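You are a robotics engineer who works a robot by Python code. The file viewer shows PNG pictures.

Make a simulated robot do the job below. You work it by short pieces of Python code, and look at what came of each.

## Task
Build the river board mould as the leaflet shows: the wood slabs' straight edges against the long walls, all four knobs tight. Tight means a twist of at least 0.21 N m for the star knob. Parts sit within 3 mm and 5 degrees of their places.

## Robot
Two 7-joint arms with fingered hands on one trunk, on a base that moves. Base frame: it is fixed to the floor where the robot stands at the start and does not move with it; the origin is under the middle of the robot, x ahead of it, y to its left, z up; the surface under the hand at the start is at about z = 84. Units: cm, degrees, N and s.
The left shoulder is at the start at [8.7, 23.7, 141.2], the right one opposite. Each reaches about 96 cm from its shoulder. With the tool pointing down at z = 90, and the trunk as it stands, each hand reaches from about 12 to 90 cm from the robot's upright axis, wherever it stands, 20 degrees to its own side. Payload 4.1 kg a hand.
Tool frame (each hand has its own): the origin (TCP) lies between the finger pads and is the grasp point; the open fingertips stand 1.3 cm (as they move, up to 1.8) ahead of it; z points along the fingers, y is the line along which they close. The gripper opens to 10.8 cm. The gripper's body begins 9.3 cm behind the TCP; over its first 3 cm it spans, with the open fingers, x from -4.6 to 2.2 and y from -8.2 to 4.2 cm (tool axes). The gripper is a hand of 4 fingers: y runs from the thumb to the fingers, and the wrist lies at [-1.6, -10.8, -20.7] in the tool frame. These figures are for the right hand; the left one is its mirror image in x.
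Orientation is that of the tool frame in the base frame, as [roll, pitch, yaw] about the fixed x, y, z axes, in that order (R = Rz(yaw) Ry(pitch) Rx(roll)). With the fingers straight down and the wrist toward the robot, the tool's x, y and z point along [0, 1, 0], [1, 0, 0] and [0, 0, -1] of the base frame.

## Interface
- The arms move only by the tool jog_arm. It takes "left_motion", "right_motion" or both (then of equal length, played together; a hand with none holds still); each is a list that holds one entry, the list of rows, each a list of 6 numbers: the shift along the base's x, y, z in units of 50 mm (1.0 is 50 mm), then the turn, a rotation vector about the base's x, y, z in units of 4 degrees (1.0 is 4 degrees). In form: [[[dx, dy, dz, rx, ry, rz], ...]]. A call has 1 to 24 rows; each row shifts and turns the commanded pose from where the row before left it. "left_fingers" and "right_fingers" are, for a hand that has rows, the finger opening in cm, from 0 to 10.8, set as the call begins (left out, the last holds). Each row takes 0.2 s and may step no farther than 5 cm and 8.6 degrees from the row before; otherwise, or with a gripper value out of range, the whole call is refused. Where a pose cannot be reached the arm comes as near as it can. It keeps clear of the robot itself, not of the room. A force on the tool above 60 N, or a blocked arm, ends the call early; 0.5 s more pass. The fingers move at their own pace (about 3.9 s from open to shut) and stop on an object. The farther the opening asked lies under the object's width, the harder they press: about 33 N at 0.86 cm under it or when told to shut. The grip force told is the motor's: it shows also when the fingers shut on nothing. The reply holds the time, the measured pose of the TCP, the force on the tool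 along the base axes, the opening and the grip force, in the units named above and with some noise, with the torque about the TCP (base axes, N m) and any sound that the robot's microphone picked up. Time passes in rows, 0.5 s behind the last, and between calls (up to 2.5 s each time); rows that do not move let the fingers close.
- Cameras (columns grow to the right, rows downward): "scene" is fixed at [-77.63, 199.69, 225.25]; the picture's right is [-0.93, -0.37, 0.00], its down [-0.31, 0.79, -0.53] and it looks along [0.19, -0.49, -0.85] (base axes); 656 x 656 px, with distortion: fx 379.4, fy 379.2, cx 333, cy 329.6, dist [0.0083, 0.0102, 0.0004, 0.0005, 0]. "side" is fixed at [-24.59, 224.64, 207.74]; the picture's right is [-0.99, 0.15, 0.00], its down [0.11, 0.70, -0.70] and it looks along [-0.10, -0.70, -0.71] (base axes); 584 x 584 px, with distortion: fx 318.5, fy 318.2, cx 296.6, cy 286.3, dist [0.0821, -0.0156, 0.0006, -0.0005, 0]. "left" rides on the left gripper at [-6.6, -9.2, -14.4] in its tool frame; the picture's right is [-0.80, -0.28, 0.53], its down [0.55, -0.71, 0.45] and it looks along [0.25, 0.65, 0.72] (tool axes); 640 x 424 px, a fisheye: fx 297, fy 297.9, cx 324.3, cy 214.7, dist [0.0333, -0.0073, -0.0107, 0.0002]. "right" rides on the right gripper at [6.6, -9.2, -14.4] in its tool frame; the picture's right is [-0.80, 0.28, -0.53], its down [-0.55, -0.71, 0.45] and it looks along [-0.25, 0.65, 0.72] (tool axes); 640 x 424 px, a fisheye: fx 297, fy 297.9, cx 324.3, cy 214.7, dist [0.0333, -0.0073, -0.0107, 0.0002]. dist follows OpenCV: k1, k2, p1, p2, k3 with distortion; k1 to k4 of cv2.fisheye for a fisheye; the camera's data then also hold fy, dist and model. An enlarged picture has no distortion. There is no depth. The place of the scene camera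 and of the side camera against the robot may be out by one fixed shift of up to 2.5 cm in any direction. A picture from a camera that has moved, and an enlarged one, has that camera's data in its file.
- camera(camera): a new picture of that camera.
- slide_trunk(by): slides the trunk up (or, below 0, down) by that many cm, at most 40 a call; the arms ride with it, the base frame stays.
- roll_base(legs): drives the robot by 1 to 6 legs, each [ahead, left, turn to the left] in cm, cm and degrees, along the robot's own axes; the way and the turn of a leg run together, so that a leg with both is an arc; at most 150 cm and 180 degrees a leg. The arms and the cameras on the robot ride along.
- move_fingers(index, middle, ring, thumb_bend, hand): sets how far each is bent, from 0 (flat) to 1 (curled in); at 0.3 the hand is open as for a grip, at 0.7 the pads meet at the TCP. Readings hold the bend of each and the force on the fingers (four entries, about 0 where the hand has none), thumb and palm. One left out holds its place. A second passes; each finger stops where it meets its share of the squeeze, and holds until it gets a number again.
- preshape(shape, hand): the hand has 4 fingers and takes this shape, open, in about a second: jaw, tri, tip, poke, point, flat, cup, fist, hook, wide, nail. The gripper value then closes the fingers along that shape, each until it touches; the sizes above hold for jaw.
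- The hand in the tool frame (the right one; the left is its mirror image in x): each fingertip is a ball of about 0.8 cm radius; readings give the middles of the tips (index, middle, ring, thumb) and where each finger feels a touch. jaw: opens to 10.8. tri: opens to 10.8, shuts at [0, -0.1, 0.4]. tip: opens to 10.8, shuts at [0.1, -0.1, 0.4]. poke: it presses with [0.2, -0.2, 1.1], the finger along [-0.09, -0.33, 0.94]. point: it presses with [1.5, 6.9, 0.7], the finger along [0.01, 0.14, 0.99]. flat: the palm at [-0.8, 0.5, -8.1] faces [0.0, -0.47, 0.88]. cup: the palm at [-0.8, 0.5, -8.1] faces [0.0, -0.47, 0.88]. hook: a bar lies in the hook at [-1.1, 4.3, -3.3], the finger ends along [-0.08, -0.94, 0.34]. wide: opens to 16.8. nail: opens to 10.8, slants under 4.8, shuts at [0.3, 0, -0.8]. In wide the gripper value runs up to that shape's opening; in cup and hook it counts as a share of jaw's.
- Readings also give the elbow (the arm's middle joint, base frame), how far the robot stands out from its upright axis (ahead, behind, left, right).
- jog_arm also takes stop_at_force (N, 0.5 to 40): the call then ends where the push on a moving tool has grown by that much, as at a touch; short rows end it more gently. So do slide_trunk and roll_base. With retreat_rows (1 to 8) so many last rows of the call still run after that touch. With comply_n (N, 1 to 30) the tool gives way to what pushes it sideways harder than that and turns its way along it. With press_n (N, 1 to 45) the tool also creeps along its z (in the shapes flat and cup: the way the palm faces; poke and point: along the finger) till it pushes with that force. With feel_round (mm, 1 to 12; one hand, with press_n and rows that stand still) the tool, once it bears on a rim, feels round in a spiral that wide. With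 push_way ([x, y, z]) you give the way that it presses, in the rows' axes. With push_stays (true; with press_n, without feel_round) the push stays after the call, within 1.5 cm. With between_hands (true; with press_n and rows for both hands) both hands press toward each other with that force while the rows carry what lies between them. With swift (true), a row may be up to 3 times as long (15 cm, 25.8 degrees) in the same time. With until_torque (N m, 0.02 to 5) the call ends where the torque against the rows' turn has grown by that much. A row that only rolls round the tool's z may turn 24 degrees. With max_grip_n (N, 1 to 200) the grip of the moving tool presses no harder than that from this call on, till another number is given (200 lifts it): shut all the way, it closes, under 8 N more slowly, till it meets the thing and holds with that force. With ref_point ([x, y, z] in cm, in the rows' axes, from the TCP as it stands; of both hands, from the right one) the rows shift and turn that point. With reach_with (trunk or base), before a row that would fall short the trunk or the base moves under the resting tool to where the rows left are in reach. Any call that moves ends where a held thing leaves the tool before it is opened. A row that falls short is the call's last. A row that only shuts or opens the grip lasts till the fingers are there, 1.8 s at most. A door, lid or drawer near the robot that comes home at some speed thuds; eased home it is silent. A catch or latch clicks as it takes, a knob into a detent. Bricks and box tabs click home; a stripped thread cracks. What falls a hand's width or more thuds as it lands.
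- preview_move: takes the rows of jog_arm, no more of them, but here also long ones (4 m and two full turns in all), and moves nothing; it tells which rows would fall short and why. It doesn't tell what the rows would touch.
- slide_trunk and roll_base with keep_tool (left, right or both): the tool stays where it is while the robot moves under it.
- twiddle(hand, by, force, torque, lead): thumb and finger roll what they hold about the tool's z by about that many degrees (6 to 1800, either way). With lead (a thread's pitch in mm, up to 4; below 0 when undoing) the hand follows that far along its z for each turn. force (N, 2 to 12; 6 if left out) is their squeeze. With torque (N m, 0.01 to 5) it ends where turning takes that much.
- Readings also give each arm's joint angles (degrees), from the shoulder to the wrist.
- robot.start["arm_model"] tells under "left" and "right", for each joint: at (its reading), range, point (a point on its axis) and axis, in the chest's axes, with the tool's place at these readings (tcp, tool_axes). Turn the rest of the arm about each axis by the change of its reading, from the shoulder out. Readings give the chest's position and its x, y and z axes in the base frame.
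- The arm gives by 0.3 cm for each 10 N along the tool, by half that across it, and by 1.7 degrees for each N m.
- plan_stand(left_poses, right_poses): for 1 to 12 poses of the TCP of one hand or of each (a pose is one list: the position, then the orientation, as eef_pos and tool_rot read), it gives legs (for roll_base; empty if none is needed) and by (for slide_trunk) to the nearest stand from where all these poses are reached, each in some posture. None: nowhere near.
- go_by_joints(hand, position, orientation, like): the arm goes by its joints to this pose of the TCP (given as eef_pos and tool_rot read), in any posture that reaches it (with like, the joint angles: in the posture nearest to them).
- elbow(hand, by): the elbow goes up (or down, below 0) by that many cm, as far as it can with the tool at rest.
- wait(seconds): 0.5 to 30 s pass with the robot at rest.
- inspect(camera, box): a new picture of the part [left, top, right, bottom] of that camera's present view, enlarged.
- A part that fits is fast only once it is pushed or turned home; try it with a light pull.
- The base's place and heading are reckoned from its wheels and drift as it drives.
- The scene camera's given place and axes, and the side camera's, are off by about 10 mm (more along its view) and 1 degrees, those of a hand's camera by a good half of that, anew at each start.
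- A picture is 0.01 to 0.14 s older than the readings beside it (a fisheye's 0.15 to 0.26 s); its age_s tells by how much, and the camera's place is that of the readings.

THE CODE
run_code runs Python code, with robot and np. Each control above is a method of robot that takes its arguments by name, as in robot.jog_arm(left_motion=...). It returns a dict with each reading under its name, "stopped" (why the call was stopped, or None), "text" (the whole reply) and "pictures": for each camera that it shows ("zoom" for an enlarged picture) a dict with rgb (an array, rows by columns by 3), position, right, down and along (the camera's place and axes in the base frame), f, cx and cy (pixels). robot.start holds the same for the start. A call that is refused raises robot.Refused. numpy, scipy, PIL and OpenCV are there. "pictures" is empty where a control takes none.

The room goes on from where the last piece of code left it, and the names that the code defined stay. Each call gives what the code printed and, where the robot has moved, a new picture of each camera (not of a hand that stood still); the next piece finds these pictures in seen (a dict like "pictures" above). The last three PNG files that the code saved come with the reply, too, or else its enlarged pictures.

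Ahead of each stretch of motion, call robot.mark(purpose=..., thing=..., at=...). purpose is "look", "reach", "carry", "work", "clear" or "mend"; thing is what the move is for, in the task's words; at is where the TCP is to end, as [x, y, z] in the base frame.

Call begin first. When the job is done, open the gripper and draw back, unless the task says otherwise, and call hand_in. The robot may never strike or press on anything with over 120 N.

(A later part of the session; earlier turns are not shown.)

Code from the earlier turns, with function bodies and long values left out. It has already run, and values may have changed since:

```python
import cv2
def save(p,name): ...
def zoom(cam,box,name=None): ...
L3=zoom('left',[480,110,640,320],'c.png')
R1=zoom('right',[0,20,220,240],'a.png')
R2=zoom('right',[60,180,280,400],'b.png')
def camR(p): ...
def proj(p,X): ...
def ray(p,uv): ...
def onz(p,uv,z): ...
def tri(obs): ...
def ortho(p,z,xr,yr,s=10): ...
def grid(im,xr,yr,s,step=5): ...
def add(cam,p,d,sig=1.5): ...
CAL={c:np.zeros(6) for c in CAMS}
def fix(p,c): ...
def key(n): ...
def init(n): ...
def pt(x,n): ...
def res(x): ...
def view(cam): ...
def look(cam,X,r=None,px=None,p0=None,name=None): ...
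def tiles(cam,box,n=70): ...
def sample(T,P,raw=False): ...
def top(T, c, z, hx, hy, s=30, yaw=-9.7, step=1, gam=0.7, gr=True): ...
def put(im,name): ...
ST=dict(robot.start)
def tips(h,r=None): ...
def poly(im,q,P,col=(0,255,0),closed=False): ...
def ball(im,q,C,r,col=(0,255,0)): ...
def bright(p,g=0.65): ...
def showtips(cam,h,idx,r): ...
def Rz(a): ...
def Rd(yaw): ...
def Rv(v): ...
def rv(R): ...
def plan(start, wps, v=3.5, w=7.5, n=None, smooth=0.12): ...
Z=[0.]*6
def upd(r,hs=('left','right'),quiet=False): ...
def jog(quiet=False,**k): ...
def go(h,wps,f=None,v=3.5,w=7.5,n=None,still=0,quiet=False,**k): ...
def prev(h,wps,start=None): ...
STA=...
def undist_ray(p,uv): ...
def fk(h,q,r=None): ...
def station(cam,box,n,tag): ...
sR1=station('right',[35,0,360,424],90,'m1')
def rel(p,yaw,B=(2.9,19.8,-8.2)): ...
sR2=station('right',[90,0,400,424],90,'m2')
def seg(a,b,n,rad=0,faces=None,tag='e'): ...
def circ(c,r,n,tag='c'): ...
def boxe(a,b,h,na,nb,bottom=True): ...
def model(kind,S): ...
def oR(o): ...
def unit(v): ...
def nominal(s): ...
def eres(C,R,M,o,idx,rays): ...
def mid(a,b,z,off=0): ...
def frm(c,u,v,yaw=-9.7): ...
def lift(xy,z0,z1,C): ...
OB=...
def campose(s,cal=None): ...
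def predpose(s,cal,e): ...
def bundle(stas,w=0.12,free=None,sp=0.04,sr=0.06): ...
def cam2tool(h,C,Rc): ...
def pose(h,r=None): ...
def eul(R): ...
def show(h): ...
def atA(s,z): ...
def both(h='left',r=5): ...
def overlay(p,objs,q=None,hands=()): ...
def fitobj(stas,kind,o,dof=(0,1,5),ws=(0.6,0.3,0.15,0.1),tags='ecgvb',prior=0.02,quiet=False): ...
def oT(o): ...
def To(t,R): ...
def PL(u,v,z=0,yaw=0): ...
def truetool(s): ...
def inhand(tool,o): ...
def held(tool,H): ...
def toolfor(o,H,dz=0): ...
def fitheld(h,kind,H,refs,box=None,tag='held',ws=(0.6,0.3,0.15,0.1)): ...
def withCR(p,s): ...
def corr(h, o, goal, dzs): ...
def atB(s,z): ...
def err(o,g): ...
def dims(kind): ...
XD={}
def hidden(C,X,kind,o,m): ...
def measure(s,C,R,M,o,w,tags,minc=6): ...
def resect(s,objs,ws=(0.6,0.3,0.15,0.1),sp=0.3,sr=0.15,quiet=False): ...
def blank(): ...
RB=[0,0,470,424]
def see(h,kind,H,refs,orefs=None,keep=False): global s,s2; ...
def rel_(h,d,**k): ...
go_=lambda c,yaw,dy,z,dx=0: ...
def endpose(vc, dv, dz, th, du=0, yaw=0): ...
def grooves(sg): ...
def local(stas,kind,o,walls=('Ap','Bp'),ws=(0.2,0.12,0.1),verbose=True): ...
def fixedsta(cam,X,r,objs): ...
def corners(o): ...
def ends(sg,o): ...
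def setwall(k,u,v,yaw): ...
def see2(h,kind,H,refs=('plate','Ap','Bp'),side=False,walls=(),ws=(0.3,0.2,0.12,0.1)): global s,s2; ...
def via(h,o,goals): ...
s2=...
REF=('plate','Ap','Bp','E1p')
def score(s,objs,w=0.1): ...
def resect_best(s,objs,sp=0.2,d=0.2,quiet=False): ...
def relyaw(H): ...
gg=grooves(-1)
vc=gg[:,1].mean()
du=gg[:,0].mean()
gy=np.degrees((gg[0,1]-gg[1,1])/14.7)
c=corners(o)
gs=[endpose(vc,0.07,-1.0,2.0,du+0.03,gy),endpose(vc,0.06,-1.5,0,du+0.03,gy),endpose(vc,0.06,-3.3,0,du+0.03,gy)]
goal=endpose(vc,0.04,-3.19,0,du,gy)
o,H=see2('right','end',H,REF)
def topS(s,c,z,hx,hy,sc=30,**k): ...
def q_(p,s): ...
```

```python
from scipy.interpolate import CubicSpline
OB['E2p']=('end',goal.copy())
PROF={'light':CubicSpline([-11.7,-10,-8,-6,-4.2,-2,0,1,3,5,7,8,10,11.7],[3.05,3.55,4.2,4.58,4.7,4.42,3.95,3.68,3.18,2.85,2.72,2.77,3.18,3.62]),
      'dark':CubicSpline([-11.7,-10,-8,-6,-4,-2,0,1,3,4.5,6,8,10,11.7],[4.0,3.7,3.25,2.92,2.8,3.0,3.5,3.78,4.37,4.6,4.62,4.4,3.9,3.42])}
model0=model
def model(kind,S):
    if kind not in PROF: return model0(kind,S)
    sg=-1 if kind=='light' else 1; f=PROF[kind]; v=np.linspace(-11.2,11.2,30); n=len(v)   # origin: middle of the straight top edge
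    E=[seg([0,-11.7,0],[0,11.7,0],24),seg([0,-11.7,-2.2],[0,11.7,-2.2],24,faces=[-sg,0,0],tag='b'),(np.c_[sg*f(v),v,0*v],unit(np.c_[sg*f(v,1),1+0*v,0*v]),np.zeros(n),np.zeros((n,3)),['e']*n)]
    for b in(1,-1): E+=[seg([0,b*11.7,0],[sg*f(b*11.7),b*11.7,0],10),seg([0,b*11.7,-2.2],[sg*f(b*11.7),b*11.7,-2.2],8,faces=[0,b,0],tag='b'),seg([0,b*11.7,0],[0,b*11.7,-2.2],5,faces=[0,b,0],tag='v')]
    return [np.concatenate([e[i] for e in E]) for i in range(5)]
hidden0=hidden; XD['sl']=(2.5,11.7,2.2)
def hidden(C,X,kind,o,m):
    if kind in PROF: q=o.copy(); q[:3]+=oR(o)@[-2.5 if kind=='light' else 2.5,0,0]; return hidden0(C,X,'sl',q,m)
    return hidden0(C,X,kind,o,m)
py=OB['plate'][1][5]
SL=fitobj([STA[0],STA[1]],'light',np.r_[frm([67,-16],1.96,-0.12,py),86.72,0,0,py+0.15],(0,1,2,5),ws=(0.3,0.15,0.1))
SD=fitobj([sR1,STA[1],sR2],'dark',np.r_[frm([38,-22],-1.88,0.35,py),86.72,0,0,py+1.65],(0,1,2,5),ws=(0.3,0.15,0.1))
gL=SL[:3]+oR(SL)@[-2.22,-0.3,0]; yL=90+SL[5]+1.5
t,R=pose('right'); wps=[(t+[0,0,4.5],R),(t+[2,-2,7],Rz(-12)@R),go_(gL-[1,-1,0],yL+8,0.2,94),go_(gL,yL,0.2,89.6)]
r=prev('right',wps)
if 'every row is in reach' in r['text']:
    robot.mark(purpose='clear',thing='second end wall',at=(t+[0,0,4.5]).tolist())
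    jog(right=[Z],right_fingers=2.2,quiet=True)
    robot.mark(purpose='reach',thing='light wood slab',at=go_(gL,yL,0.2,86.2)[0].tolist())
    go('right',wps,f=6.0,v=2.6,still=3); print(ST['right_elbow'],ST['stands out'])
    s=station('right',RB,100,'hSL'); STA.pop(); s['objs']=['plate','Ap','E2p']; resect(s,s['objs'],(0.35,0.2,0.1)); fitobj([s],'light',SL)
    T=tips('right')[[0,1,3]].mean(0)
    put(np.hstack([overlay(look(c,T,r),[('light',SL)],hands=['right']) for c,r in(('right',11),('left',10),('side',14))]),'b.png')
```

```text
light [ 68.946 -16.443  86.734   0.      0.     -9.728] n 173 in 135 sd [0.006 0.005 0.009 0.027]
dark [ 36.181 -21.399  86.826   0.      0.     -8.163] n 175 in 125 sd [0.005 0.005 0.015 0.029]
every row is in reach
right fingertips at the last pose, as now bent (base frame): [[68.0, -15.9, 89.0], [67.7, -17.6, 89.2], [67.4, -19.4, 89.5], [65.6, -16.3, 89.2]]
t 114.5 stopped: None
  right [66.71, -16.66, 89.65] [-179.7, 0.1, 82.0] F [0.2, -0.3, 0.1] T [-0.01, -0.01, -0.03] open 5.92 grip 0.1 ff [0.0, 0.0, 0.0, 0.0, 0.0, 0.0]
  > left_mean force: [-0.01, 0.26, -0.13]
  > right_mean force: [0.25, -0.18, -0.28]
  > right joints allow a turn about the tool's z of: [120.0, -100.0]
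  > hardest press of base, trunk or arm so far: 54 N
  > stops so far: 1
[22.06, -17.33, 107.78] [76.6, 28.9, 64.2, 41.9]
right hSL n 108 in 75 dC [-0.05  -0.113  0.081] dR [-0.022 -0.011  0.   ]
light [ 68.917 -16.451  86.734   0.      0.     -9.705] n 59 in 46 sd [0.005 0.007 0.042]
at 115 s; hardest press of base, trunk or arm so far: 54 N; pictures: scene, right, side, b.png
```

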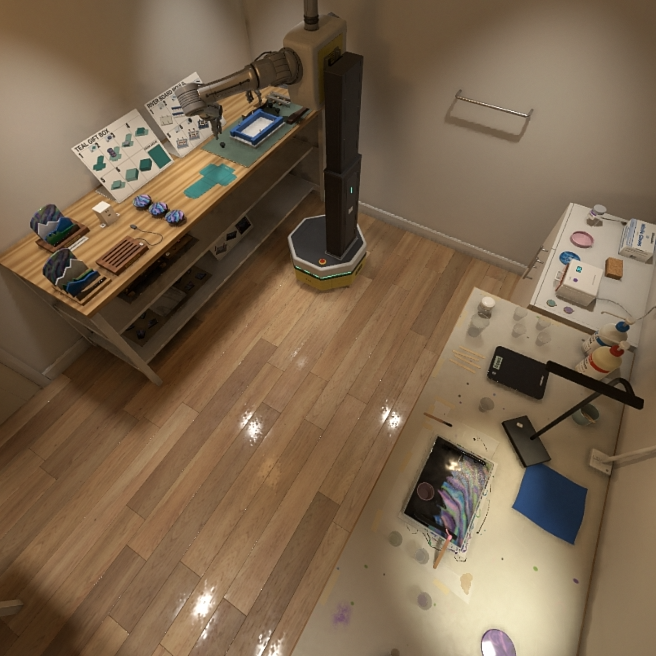

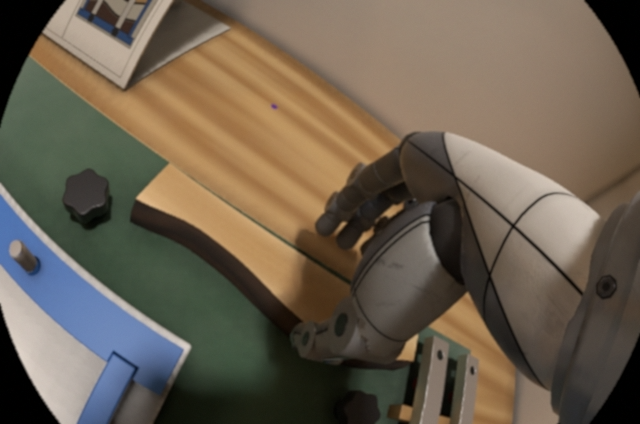

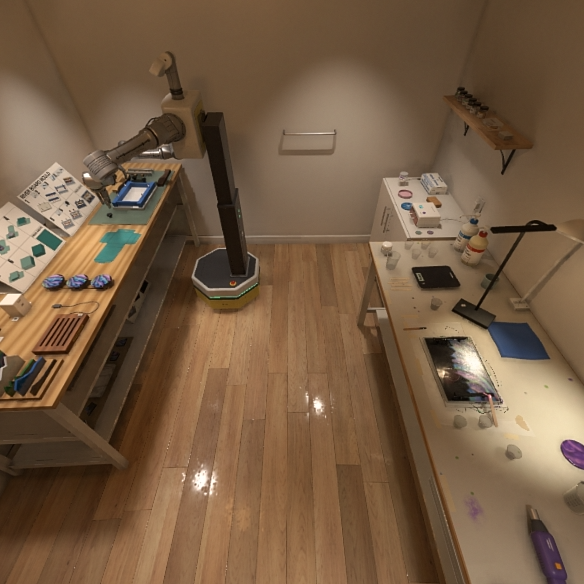

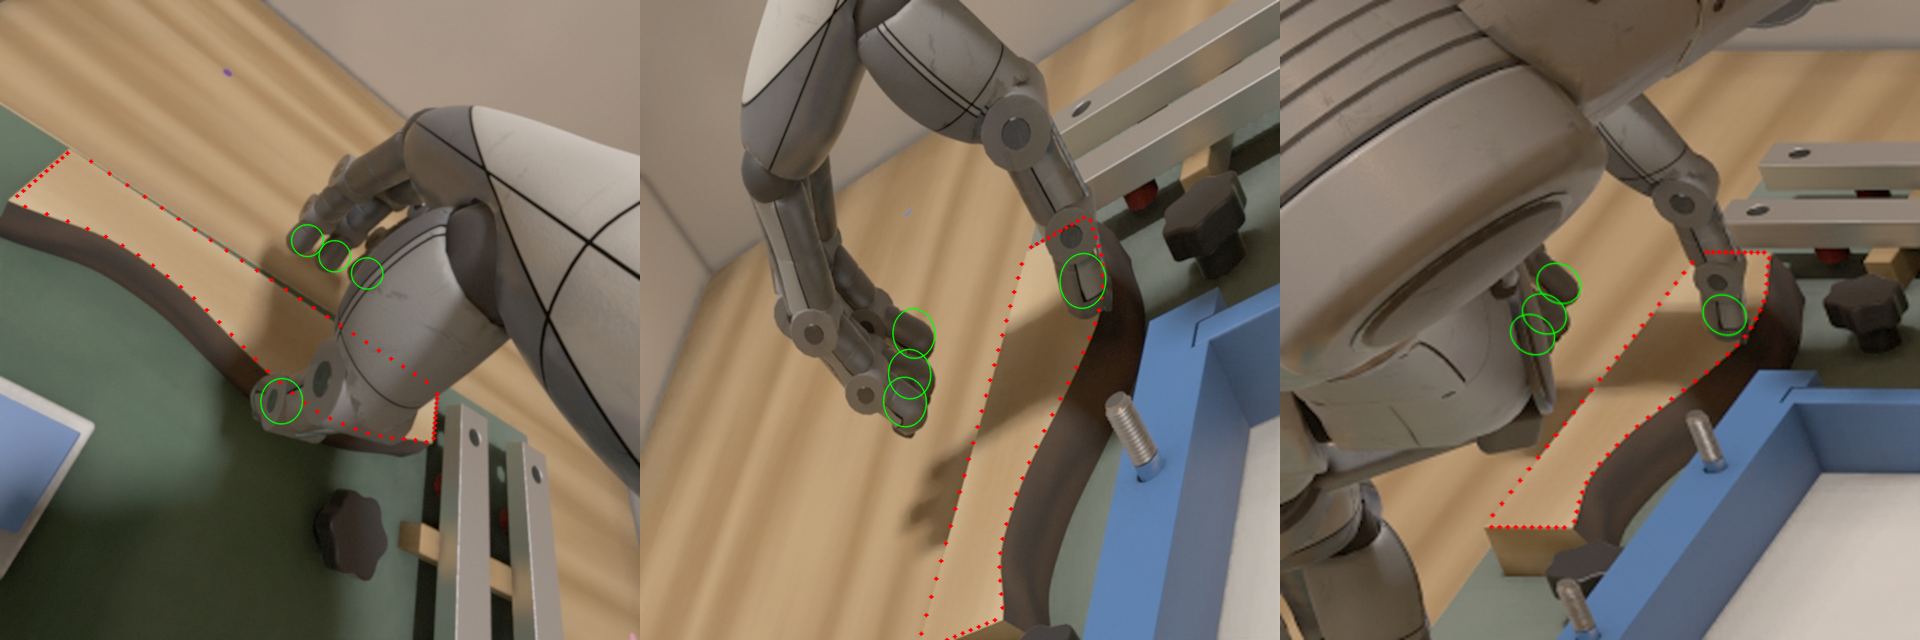

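```python
go('right',[go_(gL,yL,0.15,88,0.1),go_(gL,yL,0.15,86.1,0.1)],v=0.8,stop_at_force=3); show('right')
jog(right=[Z]*5,right_fingers=3.0,max_grip_n=22); show('right'); print(ST['right_fingertips'])
s=station('right',RB,100,'g'); STA.pop(); s['CR']=campose(s); o=fitobj([s],'light',SL,(0,1,5)); o=fitobj([s],'light',o,range(6),ws=(0.2,0.1)); H=inhand(truetool(s),o); print(H[0],eul(Rd(90)@H[1]))
def profile(cam,h,x0,sc=50):
    t,R=pose(h); p=look(cam,t+R@[x0,0,-3],9)
    ys=8-np.arange(16*sc+1)/sc; zs=-8+np.arange(10*sc+1)/sc; YY,ZZ=np.meshgrid(ys,zs)
    P=t+np.c_[np.full(YY.size,x0),YY.ravel(),ZZ.ravel()]@R.T
    im=(255*(sample([p],P)/255)**0.7).reshape(YY.shape+(3,)).astype('uint8').copy()
    for y in range(-7,8):
        cv2.putText(im,str(y),(int((8-y)*sc)-5,10),0,0.35,(255,255,0))
        for z in range(-7,2): cv2.circle(im,(int((8-y)*sc),int((z+8)*sc)),1,(255,0,0),-1)
    for z in range(-7,2): cv2.putText(im,str(z),(0,int((z+8)*sc)+4),0,0.35,(255,255,0))
    return im
put(np.hstack([profile('left','right',0.9),profile('left','right',-0.3)]),'a.png')
p=look('right',pose('right')[0],12); put(overlay(p,[('light',o)]),'b.png')
```

```text
t 116.7 stopped: None
  right [66.79, -16.27, 86.19] [179.9, -0.2, 82.0] F [-1.4, -0.1, 0.1] T [-0.01, 0.0, 0.0] open 5.92 grip 0.1 ff [0.0, 0.0, 0.1, 0.1, 0.1, 0.1]
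  > right joints allow a turn about the tool's z of: [110.0, -90.0]
  > hardest press of base, trunk or arm so far: 54 N
  > stops so far: 1
right pose [ 66.851 -16.185  86.231] [179.854  -0.112  82.1  ]
t 118.8 stopped: None
  right [66.79, -16.29, 86.2] [179.9, -0.2, 81.9] F [-0.2, -0.3, -0.6] T [0.02, 0.03, 0.01] open 3.73 grip 21.9 ff [11.7, 6.9, 3.2, 0.1, 20.9, 0.0]
  > left_mean force: [0.21, 0.07, -0.02]
  > right_mean force: [0.17, 0.13, 0.14]
  > right_touch: [[0.9, 2.09, 0.42], [-1.01, 2.22, 0.39], [-2.82, 2.07, 0.1], [-0.4, -2.34, 0.43]]
  > right joints allow a turn about the tool's z of: [110.0, -90.0]
  > hardest press of base, trunk or arm so far: 54 N
  > stops so far: 1
right pose [ 66.849 -16.206  86.25 ] [179.855  -0.114  82.087]
[[0.89, 2.67, 0.38], [-1.04, 2.73, 0.39], [-2.79, 2.74, -0.01], [-0.17, -2.88, 0.23]]
light [ 68.891 -16.262  86.734   0.      0.     -9.469] n 55 in 43 sd [0.006 0.008 0.043]
light [ 68.872 -16.263  86.775  -0.072   0.073  -9.418] n 59 in 57 sd [0.023 0.025 0.023 0.251 0.34  0.188]
[ 0.223  2.013 -0.519] [-0.19   0.215 -1.505]
at 119 s; hardest press of base, trunk or arm so far: 54 N; pictures: scene, right, side, a.png, b.png
```

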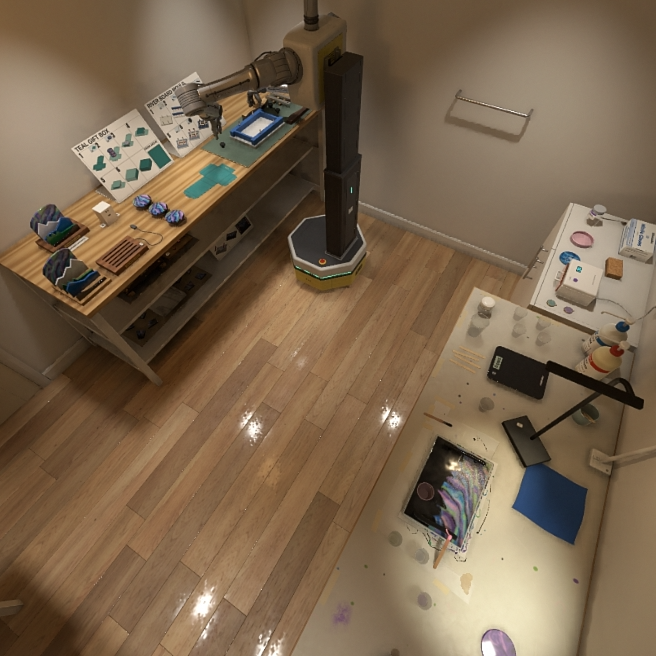

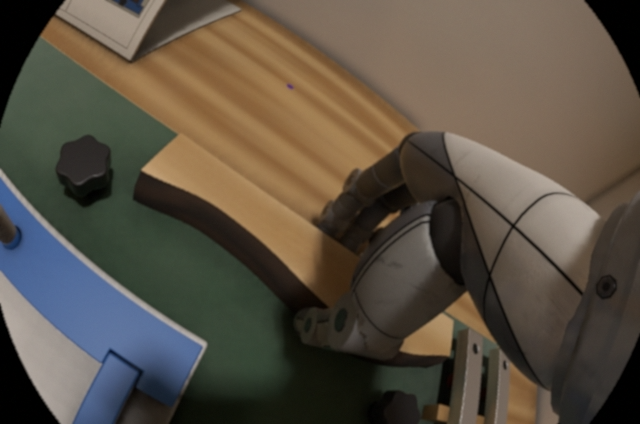

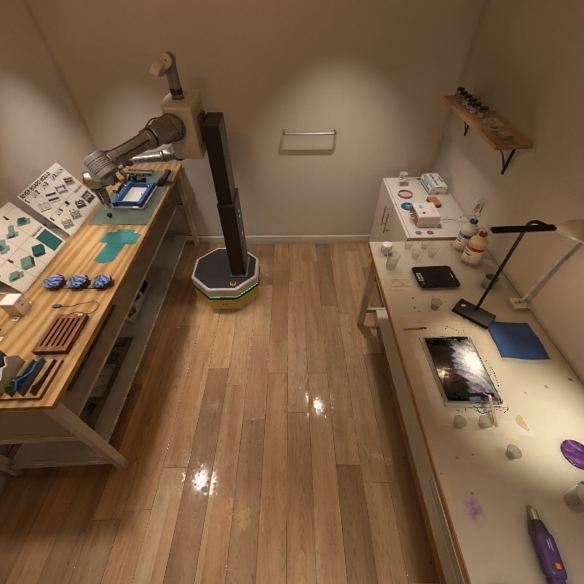

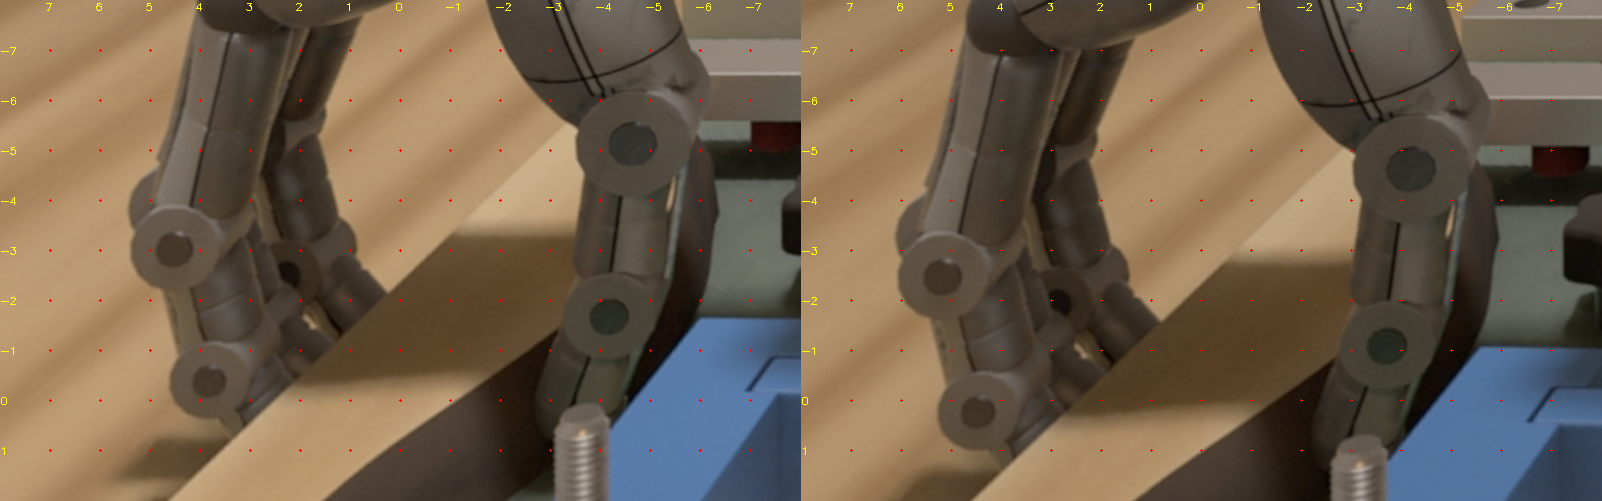

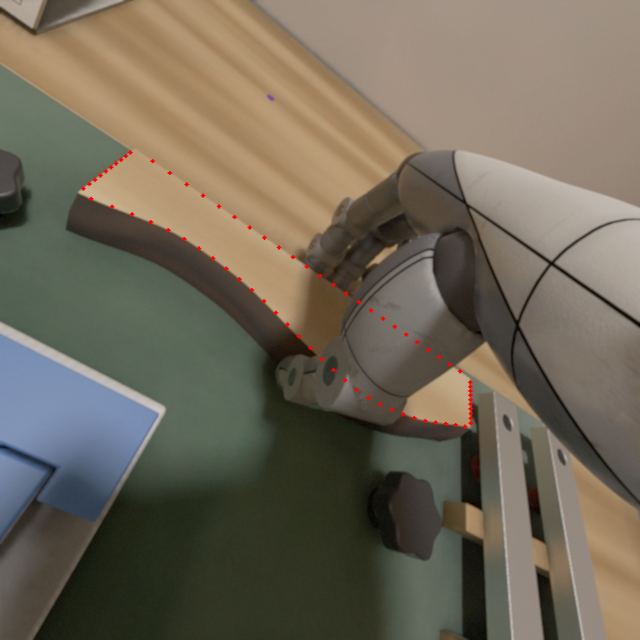

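```python
REF=('plate','Ap','Bp','E1p','E2p')
goal=PL(2.2,0.07,2.2); t,R=pose('right'); tg,Rg=toolfor(goal,H,3.9)
wps=[(t+[0,0,5],R),(np.r_[t[:2]+[-1,1.5],96],R),(np.r_[tg[:2]+[0.3,-1],96],Rg),(tg+[0,0,1],Rg),(tg,Rg)]
tp,Rp=toolfor(goal,H); V=Rz(py)[:,1]; U=Rz(py)[:,0]; pv=tp+Rp@[-0.2,-3.2,0.4]; Q=Rv(-27*V)
r=prev('right',wps+[(tp,Rp),(pv+Q@(tp-pv),Q@Rp),(pv+Q@(tp-pv)+6*U,Q@Rp)])
robot.mark(purpose='carry',thing='light wood slab',at=tp.tolist())
go('right',wps,v=2.8,still=4); print(ST['right_elbow'],ST['stands out'])
o,H=see2('right','light',H,REF,walls=('Ap','Bp','E1p','E2p')); print(H[0])
def inplate(o): p=OB['plate'][1]; return np.r_[Rz(-p[5])@(o[:3]-p[:3]),eul(Rz(-p[5])@oR(o))]
for k in REF[1:]: print(k,inplate(OB[k][1]))
def tri3(o,kind,r=(13,13,16),objs=()):
    put(np.hstack([overlay(p,[(kind,o)]+list(objs),q and withCR(p,q)) for p,q in((look('right',o[:3],r[0]),s if s['cam']=='right' else s2),(look('left',o[:3],r[1]),s2 if s['cam']=='right' else s),(look('side',o[:3],r[2]),None))]),'b.png')
tri3(o,'light',objs=['E1p','E2p'])
```

```text
every row is in reach
right fingertips at the last pose, as now bent (base frame): [[61.8, 4.7, 90.5], [61.5, 2.8, 90.6], [61.0, 1.1, 90.9], [56.6, 4.4, 88.1]]
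t 123.1 stopped: None
  right [53.61, 5.16, 92.19] [179.6, 0.1, 81.2] F [0.2, -0.1, -0.5] T [-0.03, 0.03, -0.02] open 3.73 grip 21.7 ff [10.9, 6.5, 3.0, 0.0, 19.4, 0.1]
  > left_mean force: [-0.01, 0.01, 0.04]
  > right_mean force: [0.01, 0.09, -1.18]
  > right_touch: [[0.91, 2.25, 0.35], [-0.95, 2.23, 0.38], [-2.71, 2.22, 0.0], [-0.36, -2.46, 0.35]]
  > right joints allow a turn about the tool's z of: [50.0, -270.0]
  > hardest press of base, trunk or arm so far: 54 N
  > stops so far: 1
[14.87, -12.49, 103.88] [60.5, 28.9, 64.3, 37.3]
local [-0.019 -0.208  3.901 -1.353 -0.972 -0.109] sd [0.008 0.012 0.014 0.052 0.269 0.055] n [(53, 53), (81, 74)]
[ 0.279  1.996 -0.518]
Ap [8.064 0.031 3.187 0.    0.    0.151]
Bp [  -7.981    0.018    3.187    0.       0.    -179.96 ]
E1p [ 0.026 12.521  3.167  0.     0.     0.043]
E2p [  0.004 -12.453   3.167   0.      0.      0.063]
at 123 s; hardest press of base, trunk or arm so far: 54 N; pictures: scene, right, side, b.png
```

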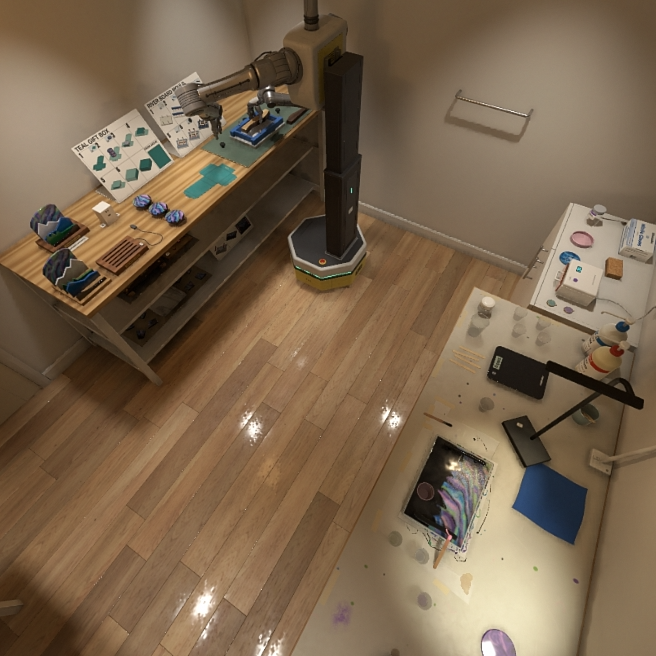

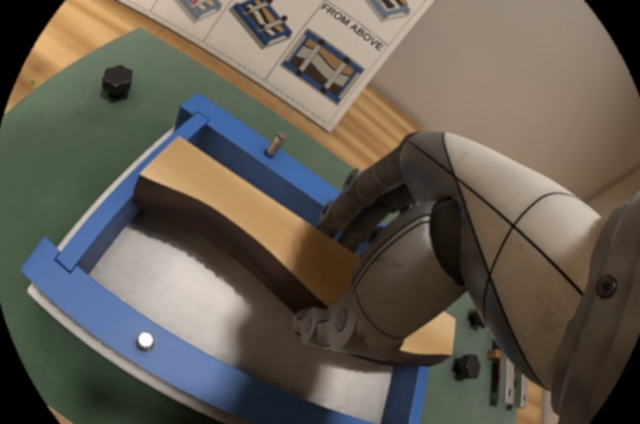

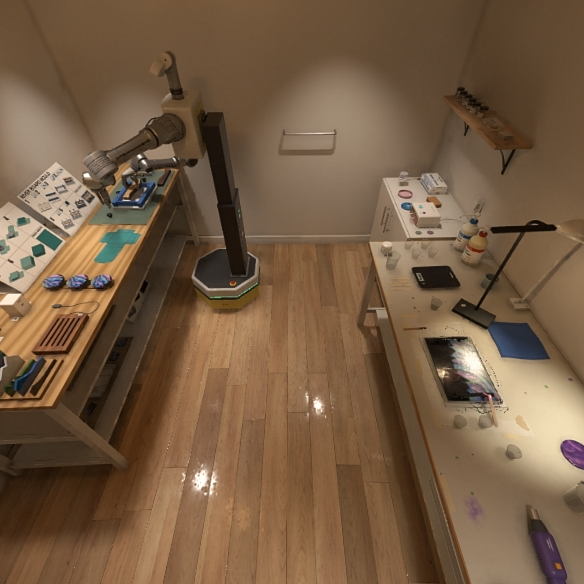

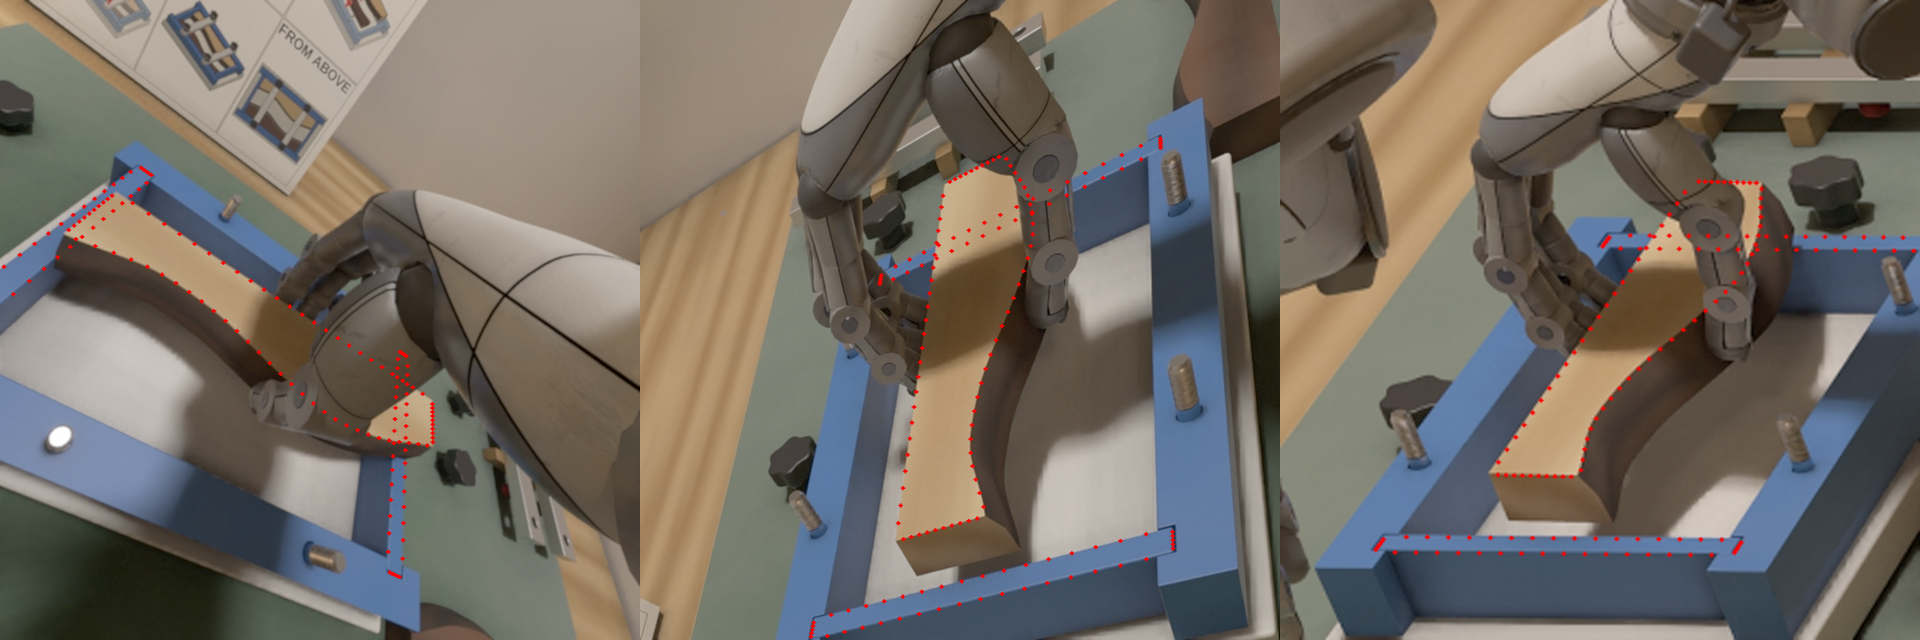

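```python
goal=PL(2.2,0.03,2.2)
go('right',corr('right',o,goal,[3.6,-0.1]),v=0.33,w=0.8,stop_at_force=3.5,still=3)
o,H=see2('right','light',H,REF); tri3(o,'light')
```

```text
t 127.0 stopped: stopped in row 17 (right hand): the force on the tool changed by as much as was asked; the commanded pose now lies on the row's line, as far along as the tool got
  right [53.78, 5.43, 88.49] [-179.5, -1.2, 81.1] F [-0.3, -0.5, -0.1] T [-0.02, -0.01, 0.01] open 3.72 grip 22.3 ff [10.7, 6.6, 3.0, 0.0, 19.6, 0.0]
  > left_mean force: [-0.28, 0.14, -0.2]
  > right_mean force: [0.47, 0.62, 1.84]
  > right_touch: [[0.9, 2.17, 0.4], [-0.82, 2.13, 0.4], [-2.65, 2.28, -0.04], [-0.45, -2.42, 0.4]]
  > right joints allow a turn about the tool's z of: [50.0, -270.0]
  > hardest press of base, trunk or arm so far: 54 N
  > stops so far: 1
  > stopped in row 17 (right hand): the force on the tool changed by as much as was asked; the commanded pose now lies on the row's line, as far along as the tool got
local [ 0.078  0.09   0.071 -0.129 -0.126  0.217] sd [0.015 0.032 0.027 0.147 0.317 0.094] n [(44, 44), (47, 47)]
at 127 s; hardest press of base, trunk or arm so far: 54 N; pictures: scene, right, side, b.png
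```

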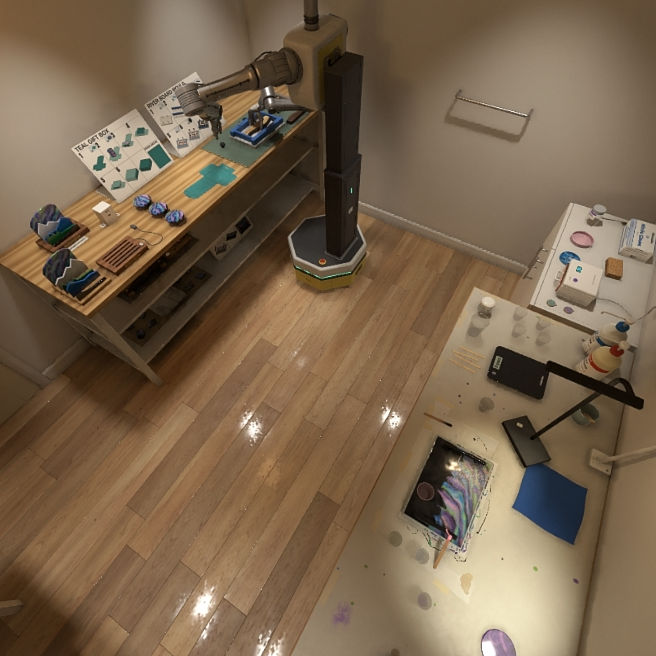

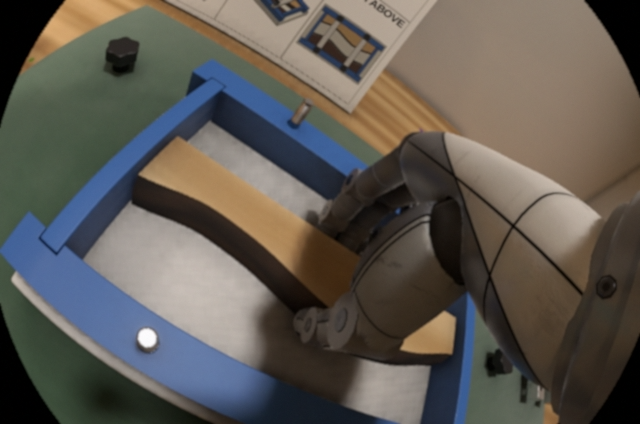

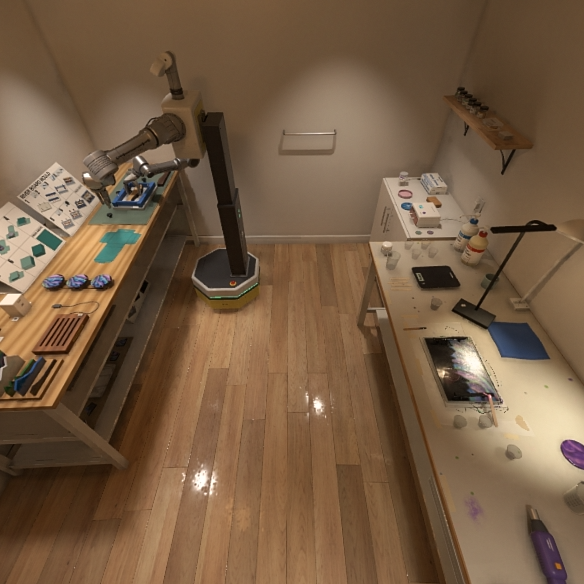

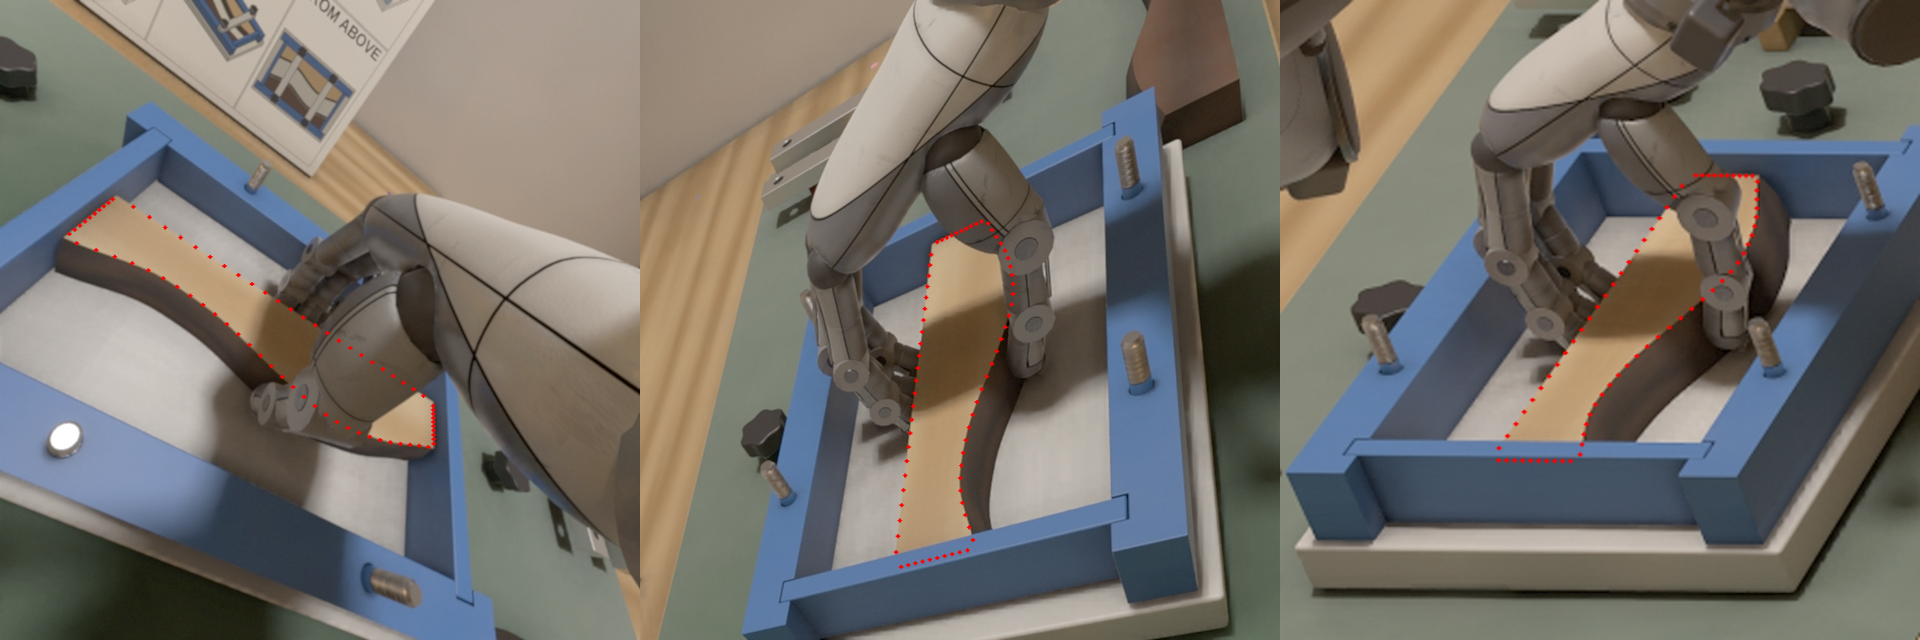

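```python
t,R=pose('right'); pv=t+R@[-0.3,-3.35,0.45]
def thumbat(p,ang,ty): Q=Rv(-ang*V)@R; return (p-Q@[-0.35,ty,0.45],Q)
robot.mark(purpose='work',thing='light wood slab',at=thumbat(pv+4.9*U,28,-3.95)[0].tolist())
jog(right=[Z,Z]+plan((t,R),[thumbat(pv+0.1*U,16,-3.35)],w=5,n=4),right_fingers=4.8,stop_at_force=6)
if not ST['stopped']:
    rows=plan(thumbat(pv+0.1*U,16,-3.35),[thumbat(pv+0.2*U,28,-3.95),thumbat(pv+3.6*U-0.05*V,28,-3.95)],v=0.5,w=4)
    jog(right=rows+[[*(U*0.2/5),0,0,0]]*9,right_fingers=6.0,stop_at_force=4.5); show('right'); print(ST['right_elbow'])
def seefree(kind,o0,refs=REF,walls=()):
    global s,s2
    s=station('right',RB,100,'f'); STA.pop(); s2=station('left',[230,0,640,424],100,'f'); STA.pop()
    for q in(s,s2): q['objs']=list(refs); resect(q,refs,(0.35,0.2,0.1),sp=0.2,quiet=True)
    o=fitobj([s,s2],kind,o0,ws=(0.8,0.5,0.3,0.15)); return local([s,s2],kind,o,walls,ws=(0.15,0.1))
goal=PL(6.86,0.03,2.2); o=seefree('light',goal); tri3(o,'light',objs=['plate'])
```

```text
t 129.2 stopped: None
  right [53.58, 5.47, 89.47] [164.3, -0.9, 81.5] F [-0.4, -0.2, 0.6] T [-0.02, 0.02, -0.02] open 4.8 grip 0.0 ff [0.0, 0.1, 0.0, 0.0, 0.3, 0.0]
  > right joints allow a turn about the tool's z of: [40.0, -130.0]
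  > hardest press of base, trunk or arm so far: 54 N
  > stops so far: 1
t 134.0 stopped: stopped in row 21 (right hand): the force on the tool changed by as much as was asked; the commanded pose now lies on the row's line, as far along as the tool got
  right [58.55, 4.67, 90.26] [152.6, -0.8, 81.5] F [-3.1, 1.8, -0.5] T [0.02, 0.05, -0.04] open 6.03 grip 0.1 ff [0.0, 0.0, 0.0, 0.0, 3.5, 0.0]
  > right_touch: [-, -, -, [-0.6, -3.35, 0.57]]
  > right joints allow a turn about the tool's z of: [40.0, -360.0]
  > hardest press of base, trunk or arm so far: 54 N
  > stops so far: 1
  > stopped in row 21 (right hand): the force on the tool changed by as much as was asked; the commanded pose now lies on the row's line, as far along as the tool got
right pose [58.606  4.713 90.175] [152.439  -0.77   81.393]
[10.75, -12.09, 103.44]
light [60.254  4.279 88.832  0.     0.    -9.861] n 100 in 97 sd [0.004 0.007 0.03 ]
local [-0.016 -0.108  0.021  0.013 -0.015  0.102] sd [0.015 0.018 0.017 0.129 0.22  0.109] n [(45, 45), (53, 52)]
at 134 s; hardest press of base, trunk or arm so far: 54 N; pictures: scene, right, side, b.png
```

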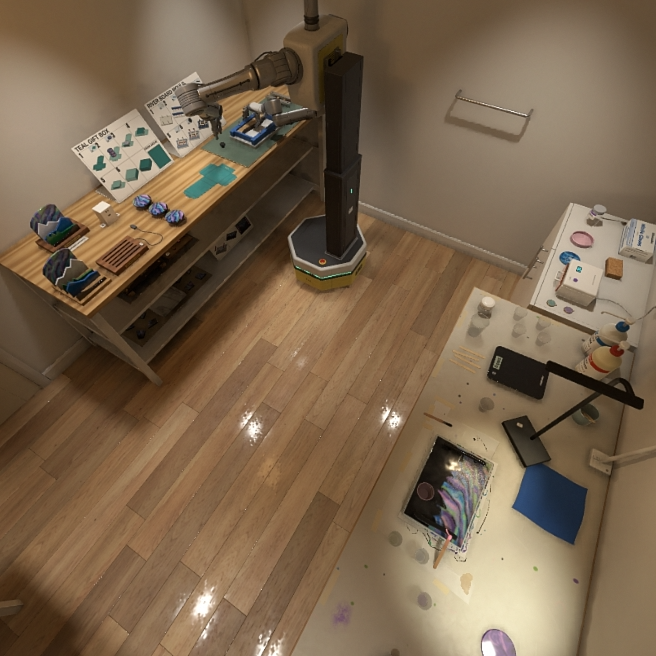

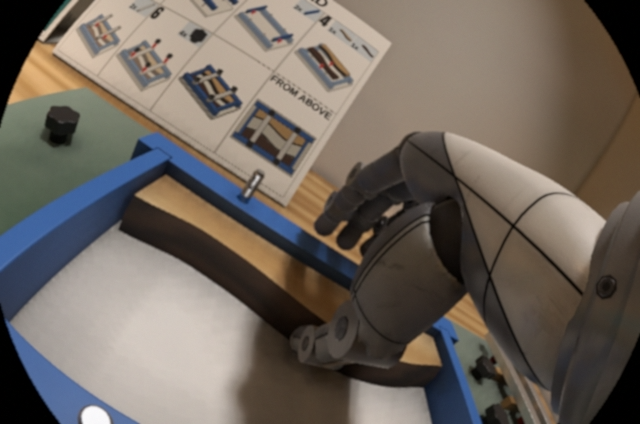

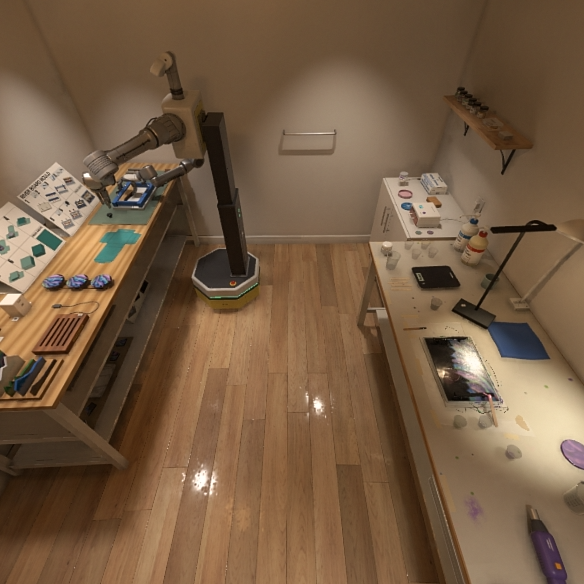

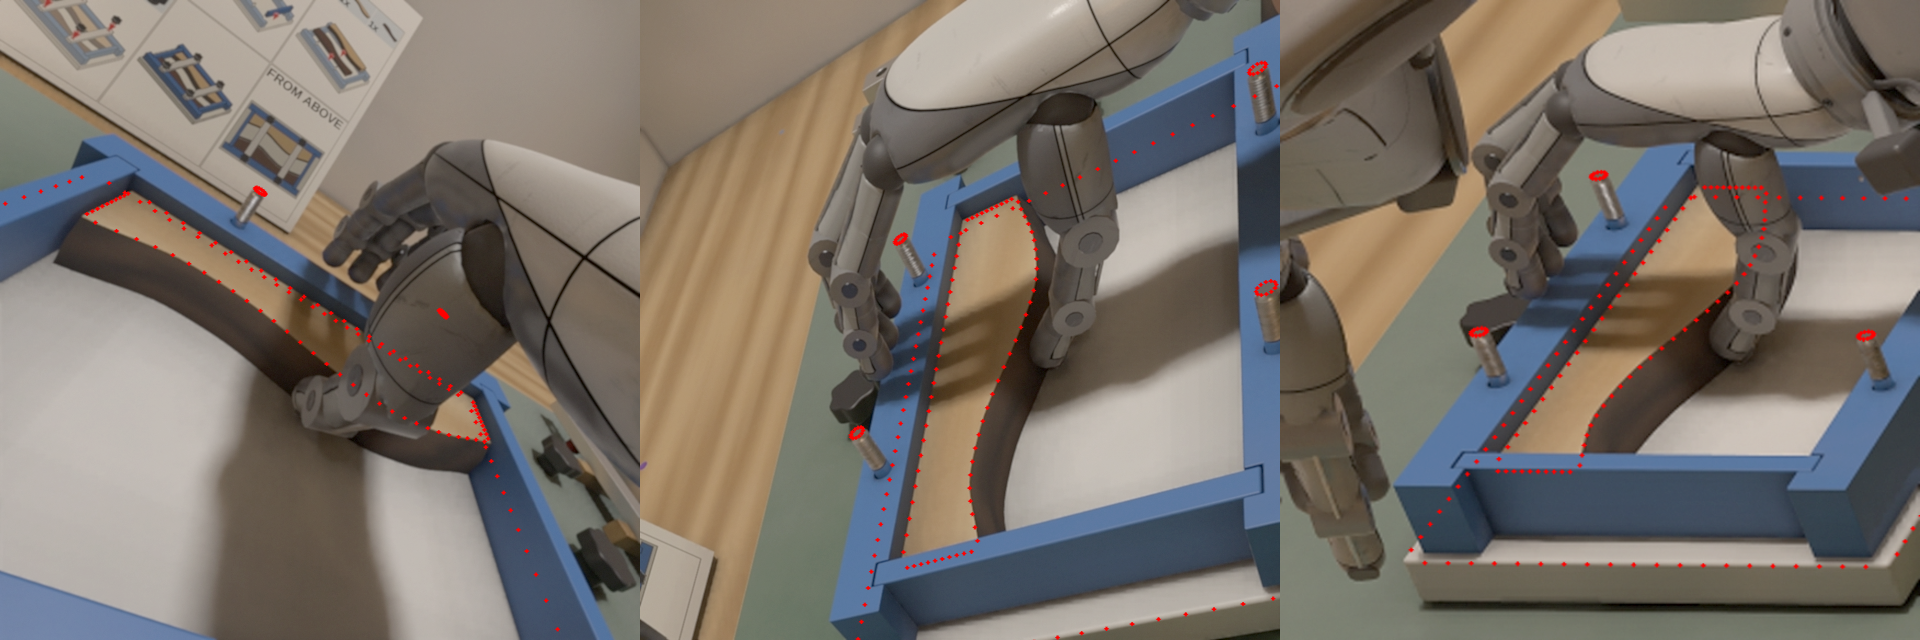

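```python
OB['SLp']=('light',np.r_[o[:2],goal[2],0,0,o[5]])
gD=SD[:3]+oR(SD)@[1.92,0.2,0]; yD=90+SD[5]-12
t,R=pose('right'); wps=[(t-0.6*U+[0,0,0.3],R),(t-0.9*U+[0,0,5.5],Rv(8*V)@R),(t+[-5,-5,7.5],Rv(16*V)@R),go_(gD+[2,3,0],yD+1,0.15,95),go_(gD,yD,0.15,89.6)]
r=prev('right',wps+[go_(gD,yD,0.15,86.4)])
if 'every row is in reach' in r['text']:
    robot.mark(purpose='reach',thing='dark wood slab',at=go_(gD,yD,0.15,86.4)[0].tolist())
    go('right',wps,f=5.6,v=2.8,still=3); print(ST['right_elbow'],ST['stands out'])
    s=station('right',RB,100,'hSD'); STA.pop(); s['objs']=['plate','Ap','Bp','E2p']; resect(s,s['objs'],(0.35,0.2,0.1)); fitobj([s],'dark',SD); print(SD)
    T=tips('right')[[0,1,3]].mean(0)
    put(np.hstack([overlay(look(c,T,r),[('dark',SD)],hands=['right']) for c,r in(('right',11),('left',10),('side',14))]),'b.png')
```

```text
every row is in reach
right fingertips at the last pose, as now bent (base frame): [[42.1, -22.2, 86.0], [41.4, -24.0, 86.0], [40.9, -25.6, 86.4], [34.4, -20.8, 86.1]]
t 138.2 stopped: None
  right [38.25, -21.9, 89.56] [-179.9, 0.1, 70.0] F [-0.9, 0.1, 0.2] T [-0.01, -0.01, -0.04] open 5.53 grip 0.1 ff [0.1, 0.0, 0.0, 0.0, 0.1, 0.1]
  > left_mean force: [-0.14, -0.05, -0.12]
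  > right_mean force: [0.17, -0.21, -0.08]
  > right joints allow a turn about the tool's z of: [110.0, -70.0]
  > hardest press of base, trunk or arm so far: 54 N
  > stops so far: 1
[-5.7, -25.97, 110.46] [60.5, 28.9, 64.1, 54.9]
right hSD n 237 in 177 dC [-0.054 -0.119 -0.128] dR [ 0.032 -0.035  0.076]
dark [ 36.136 -21.329  86.826   0.      0.     -7.601] n 55 in 39 sd [0.01  0.008 0.093]
[ 36.181 -21.399  86.826   0.      0.     -8.163]
at 138 s; hardest press of base, trunk or arm so far: 54 N; pictures: scene, right, side, b.png
```

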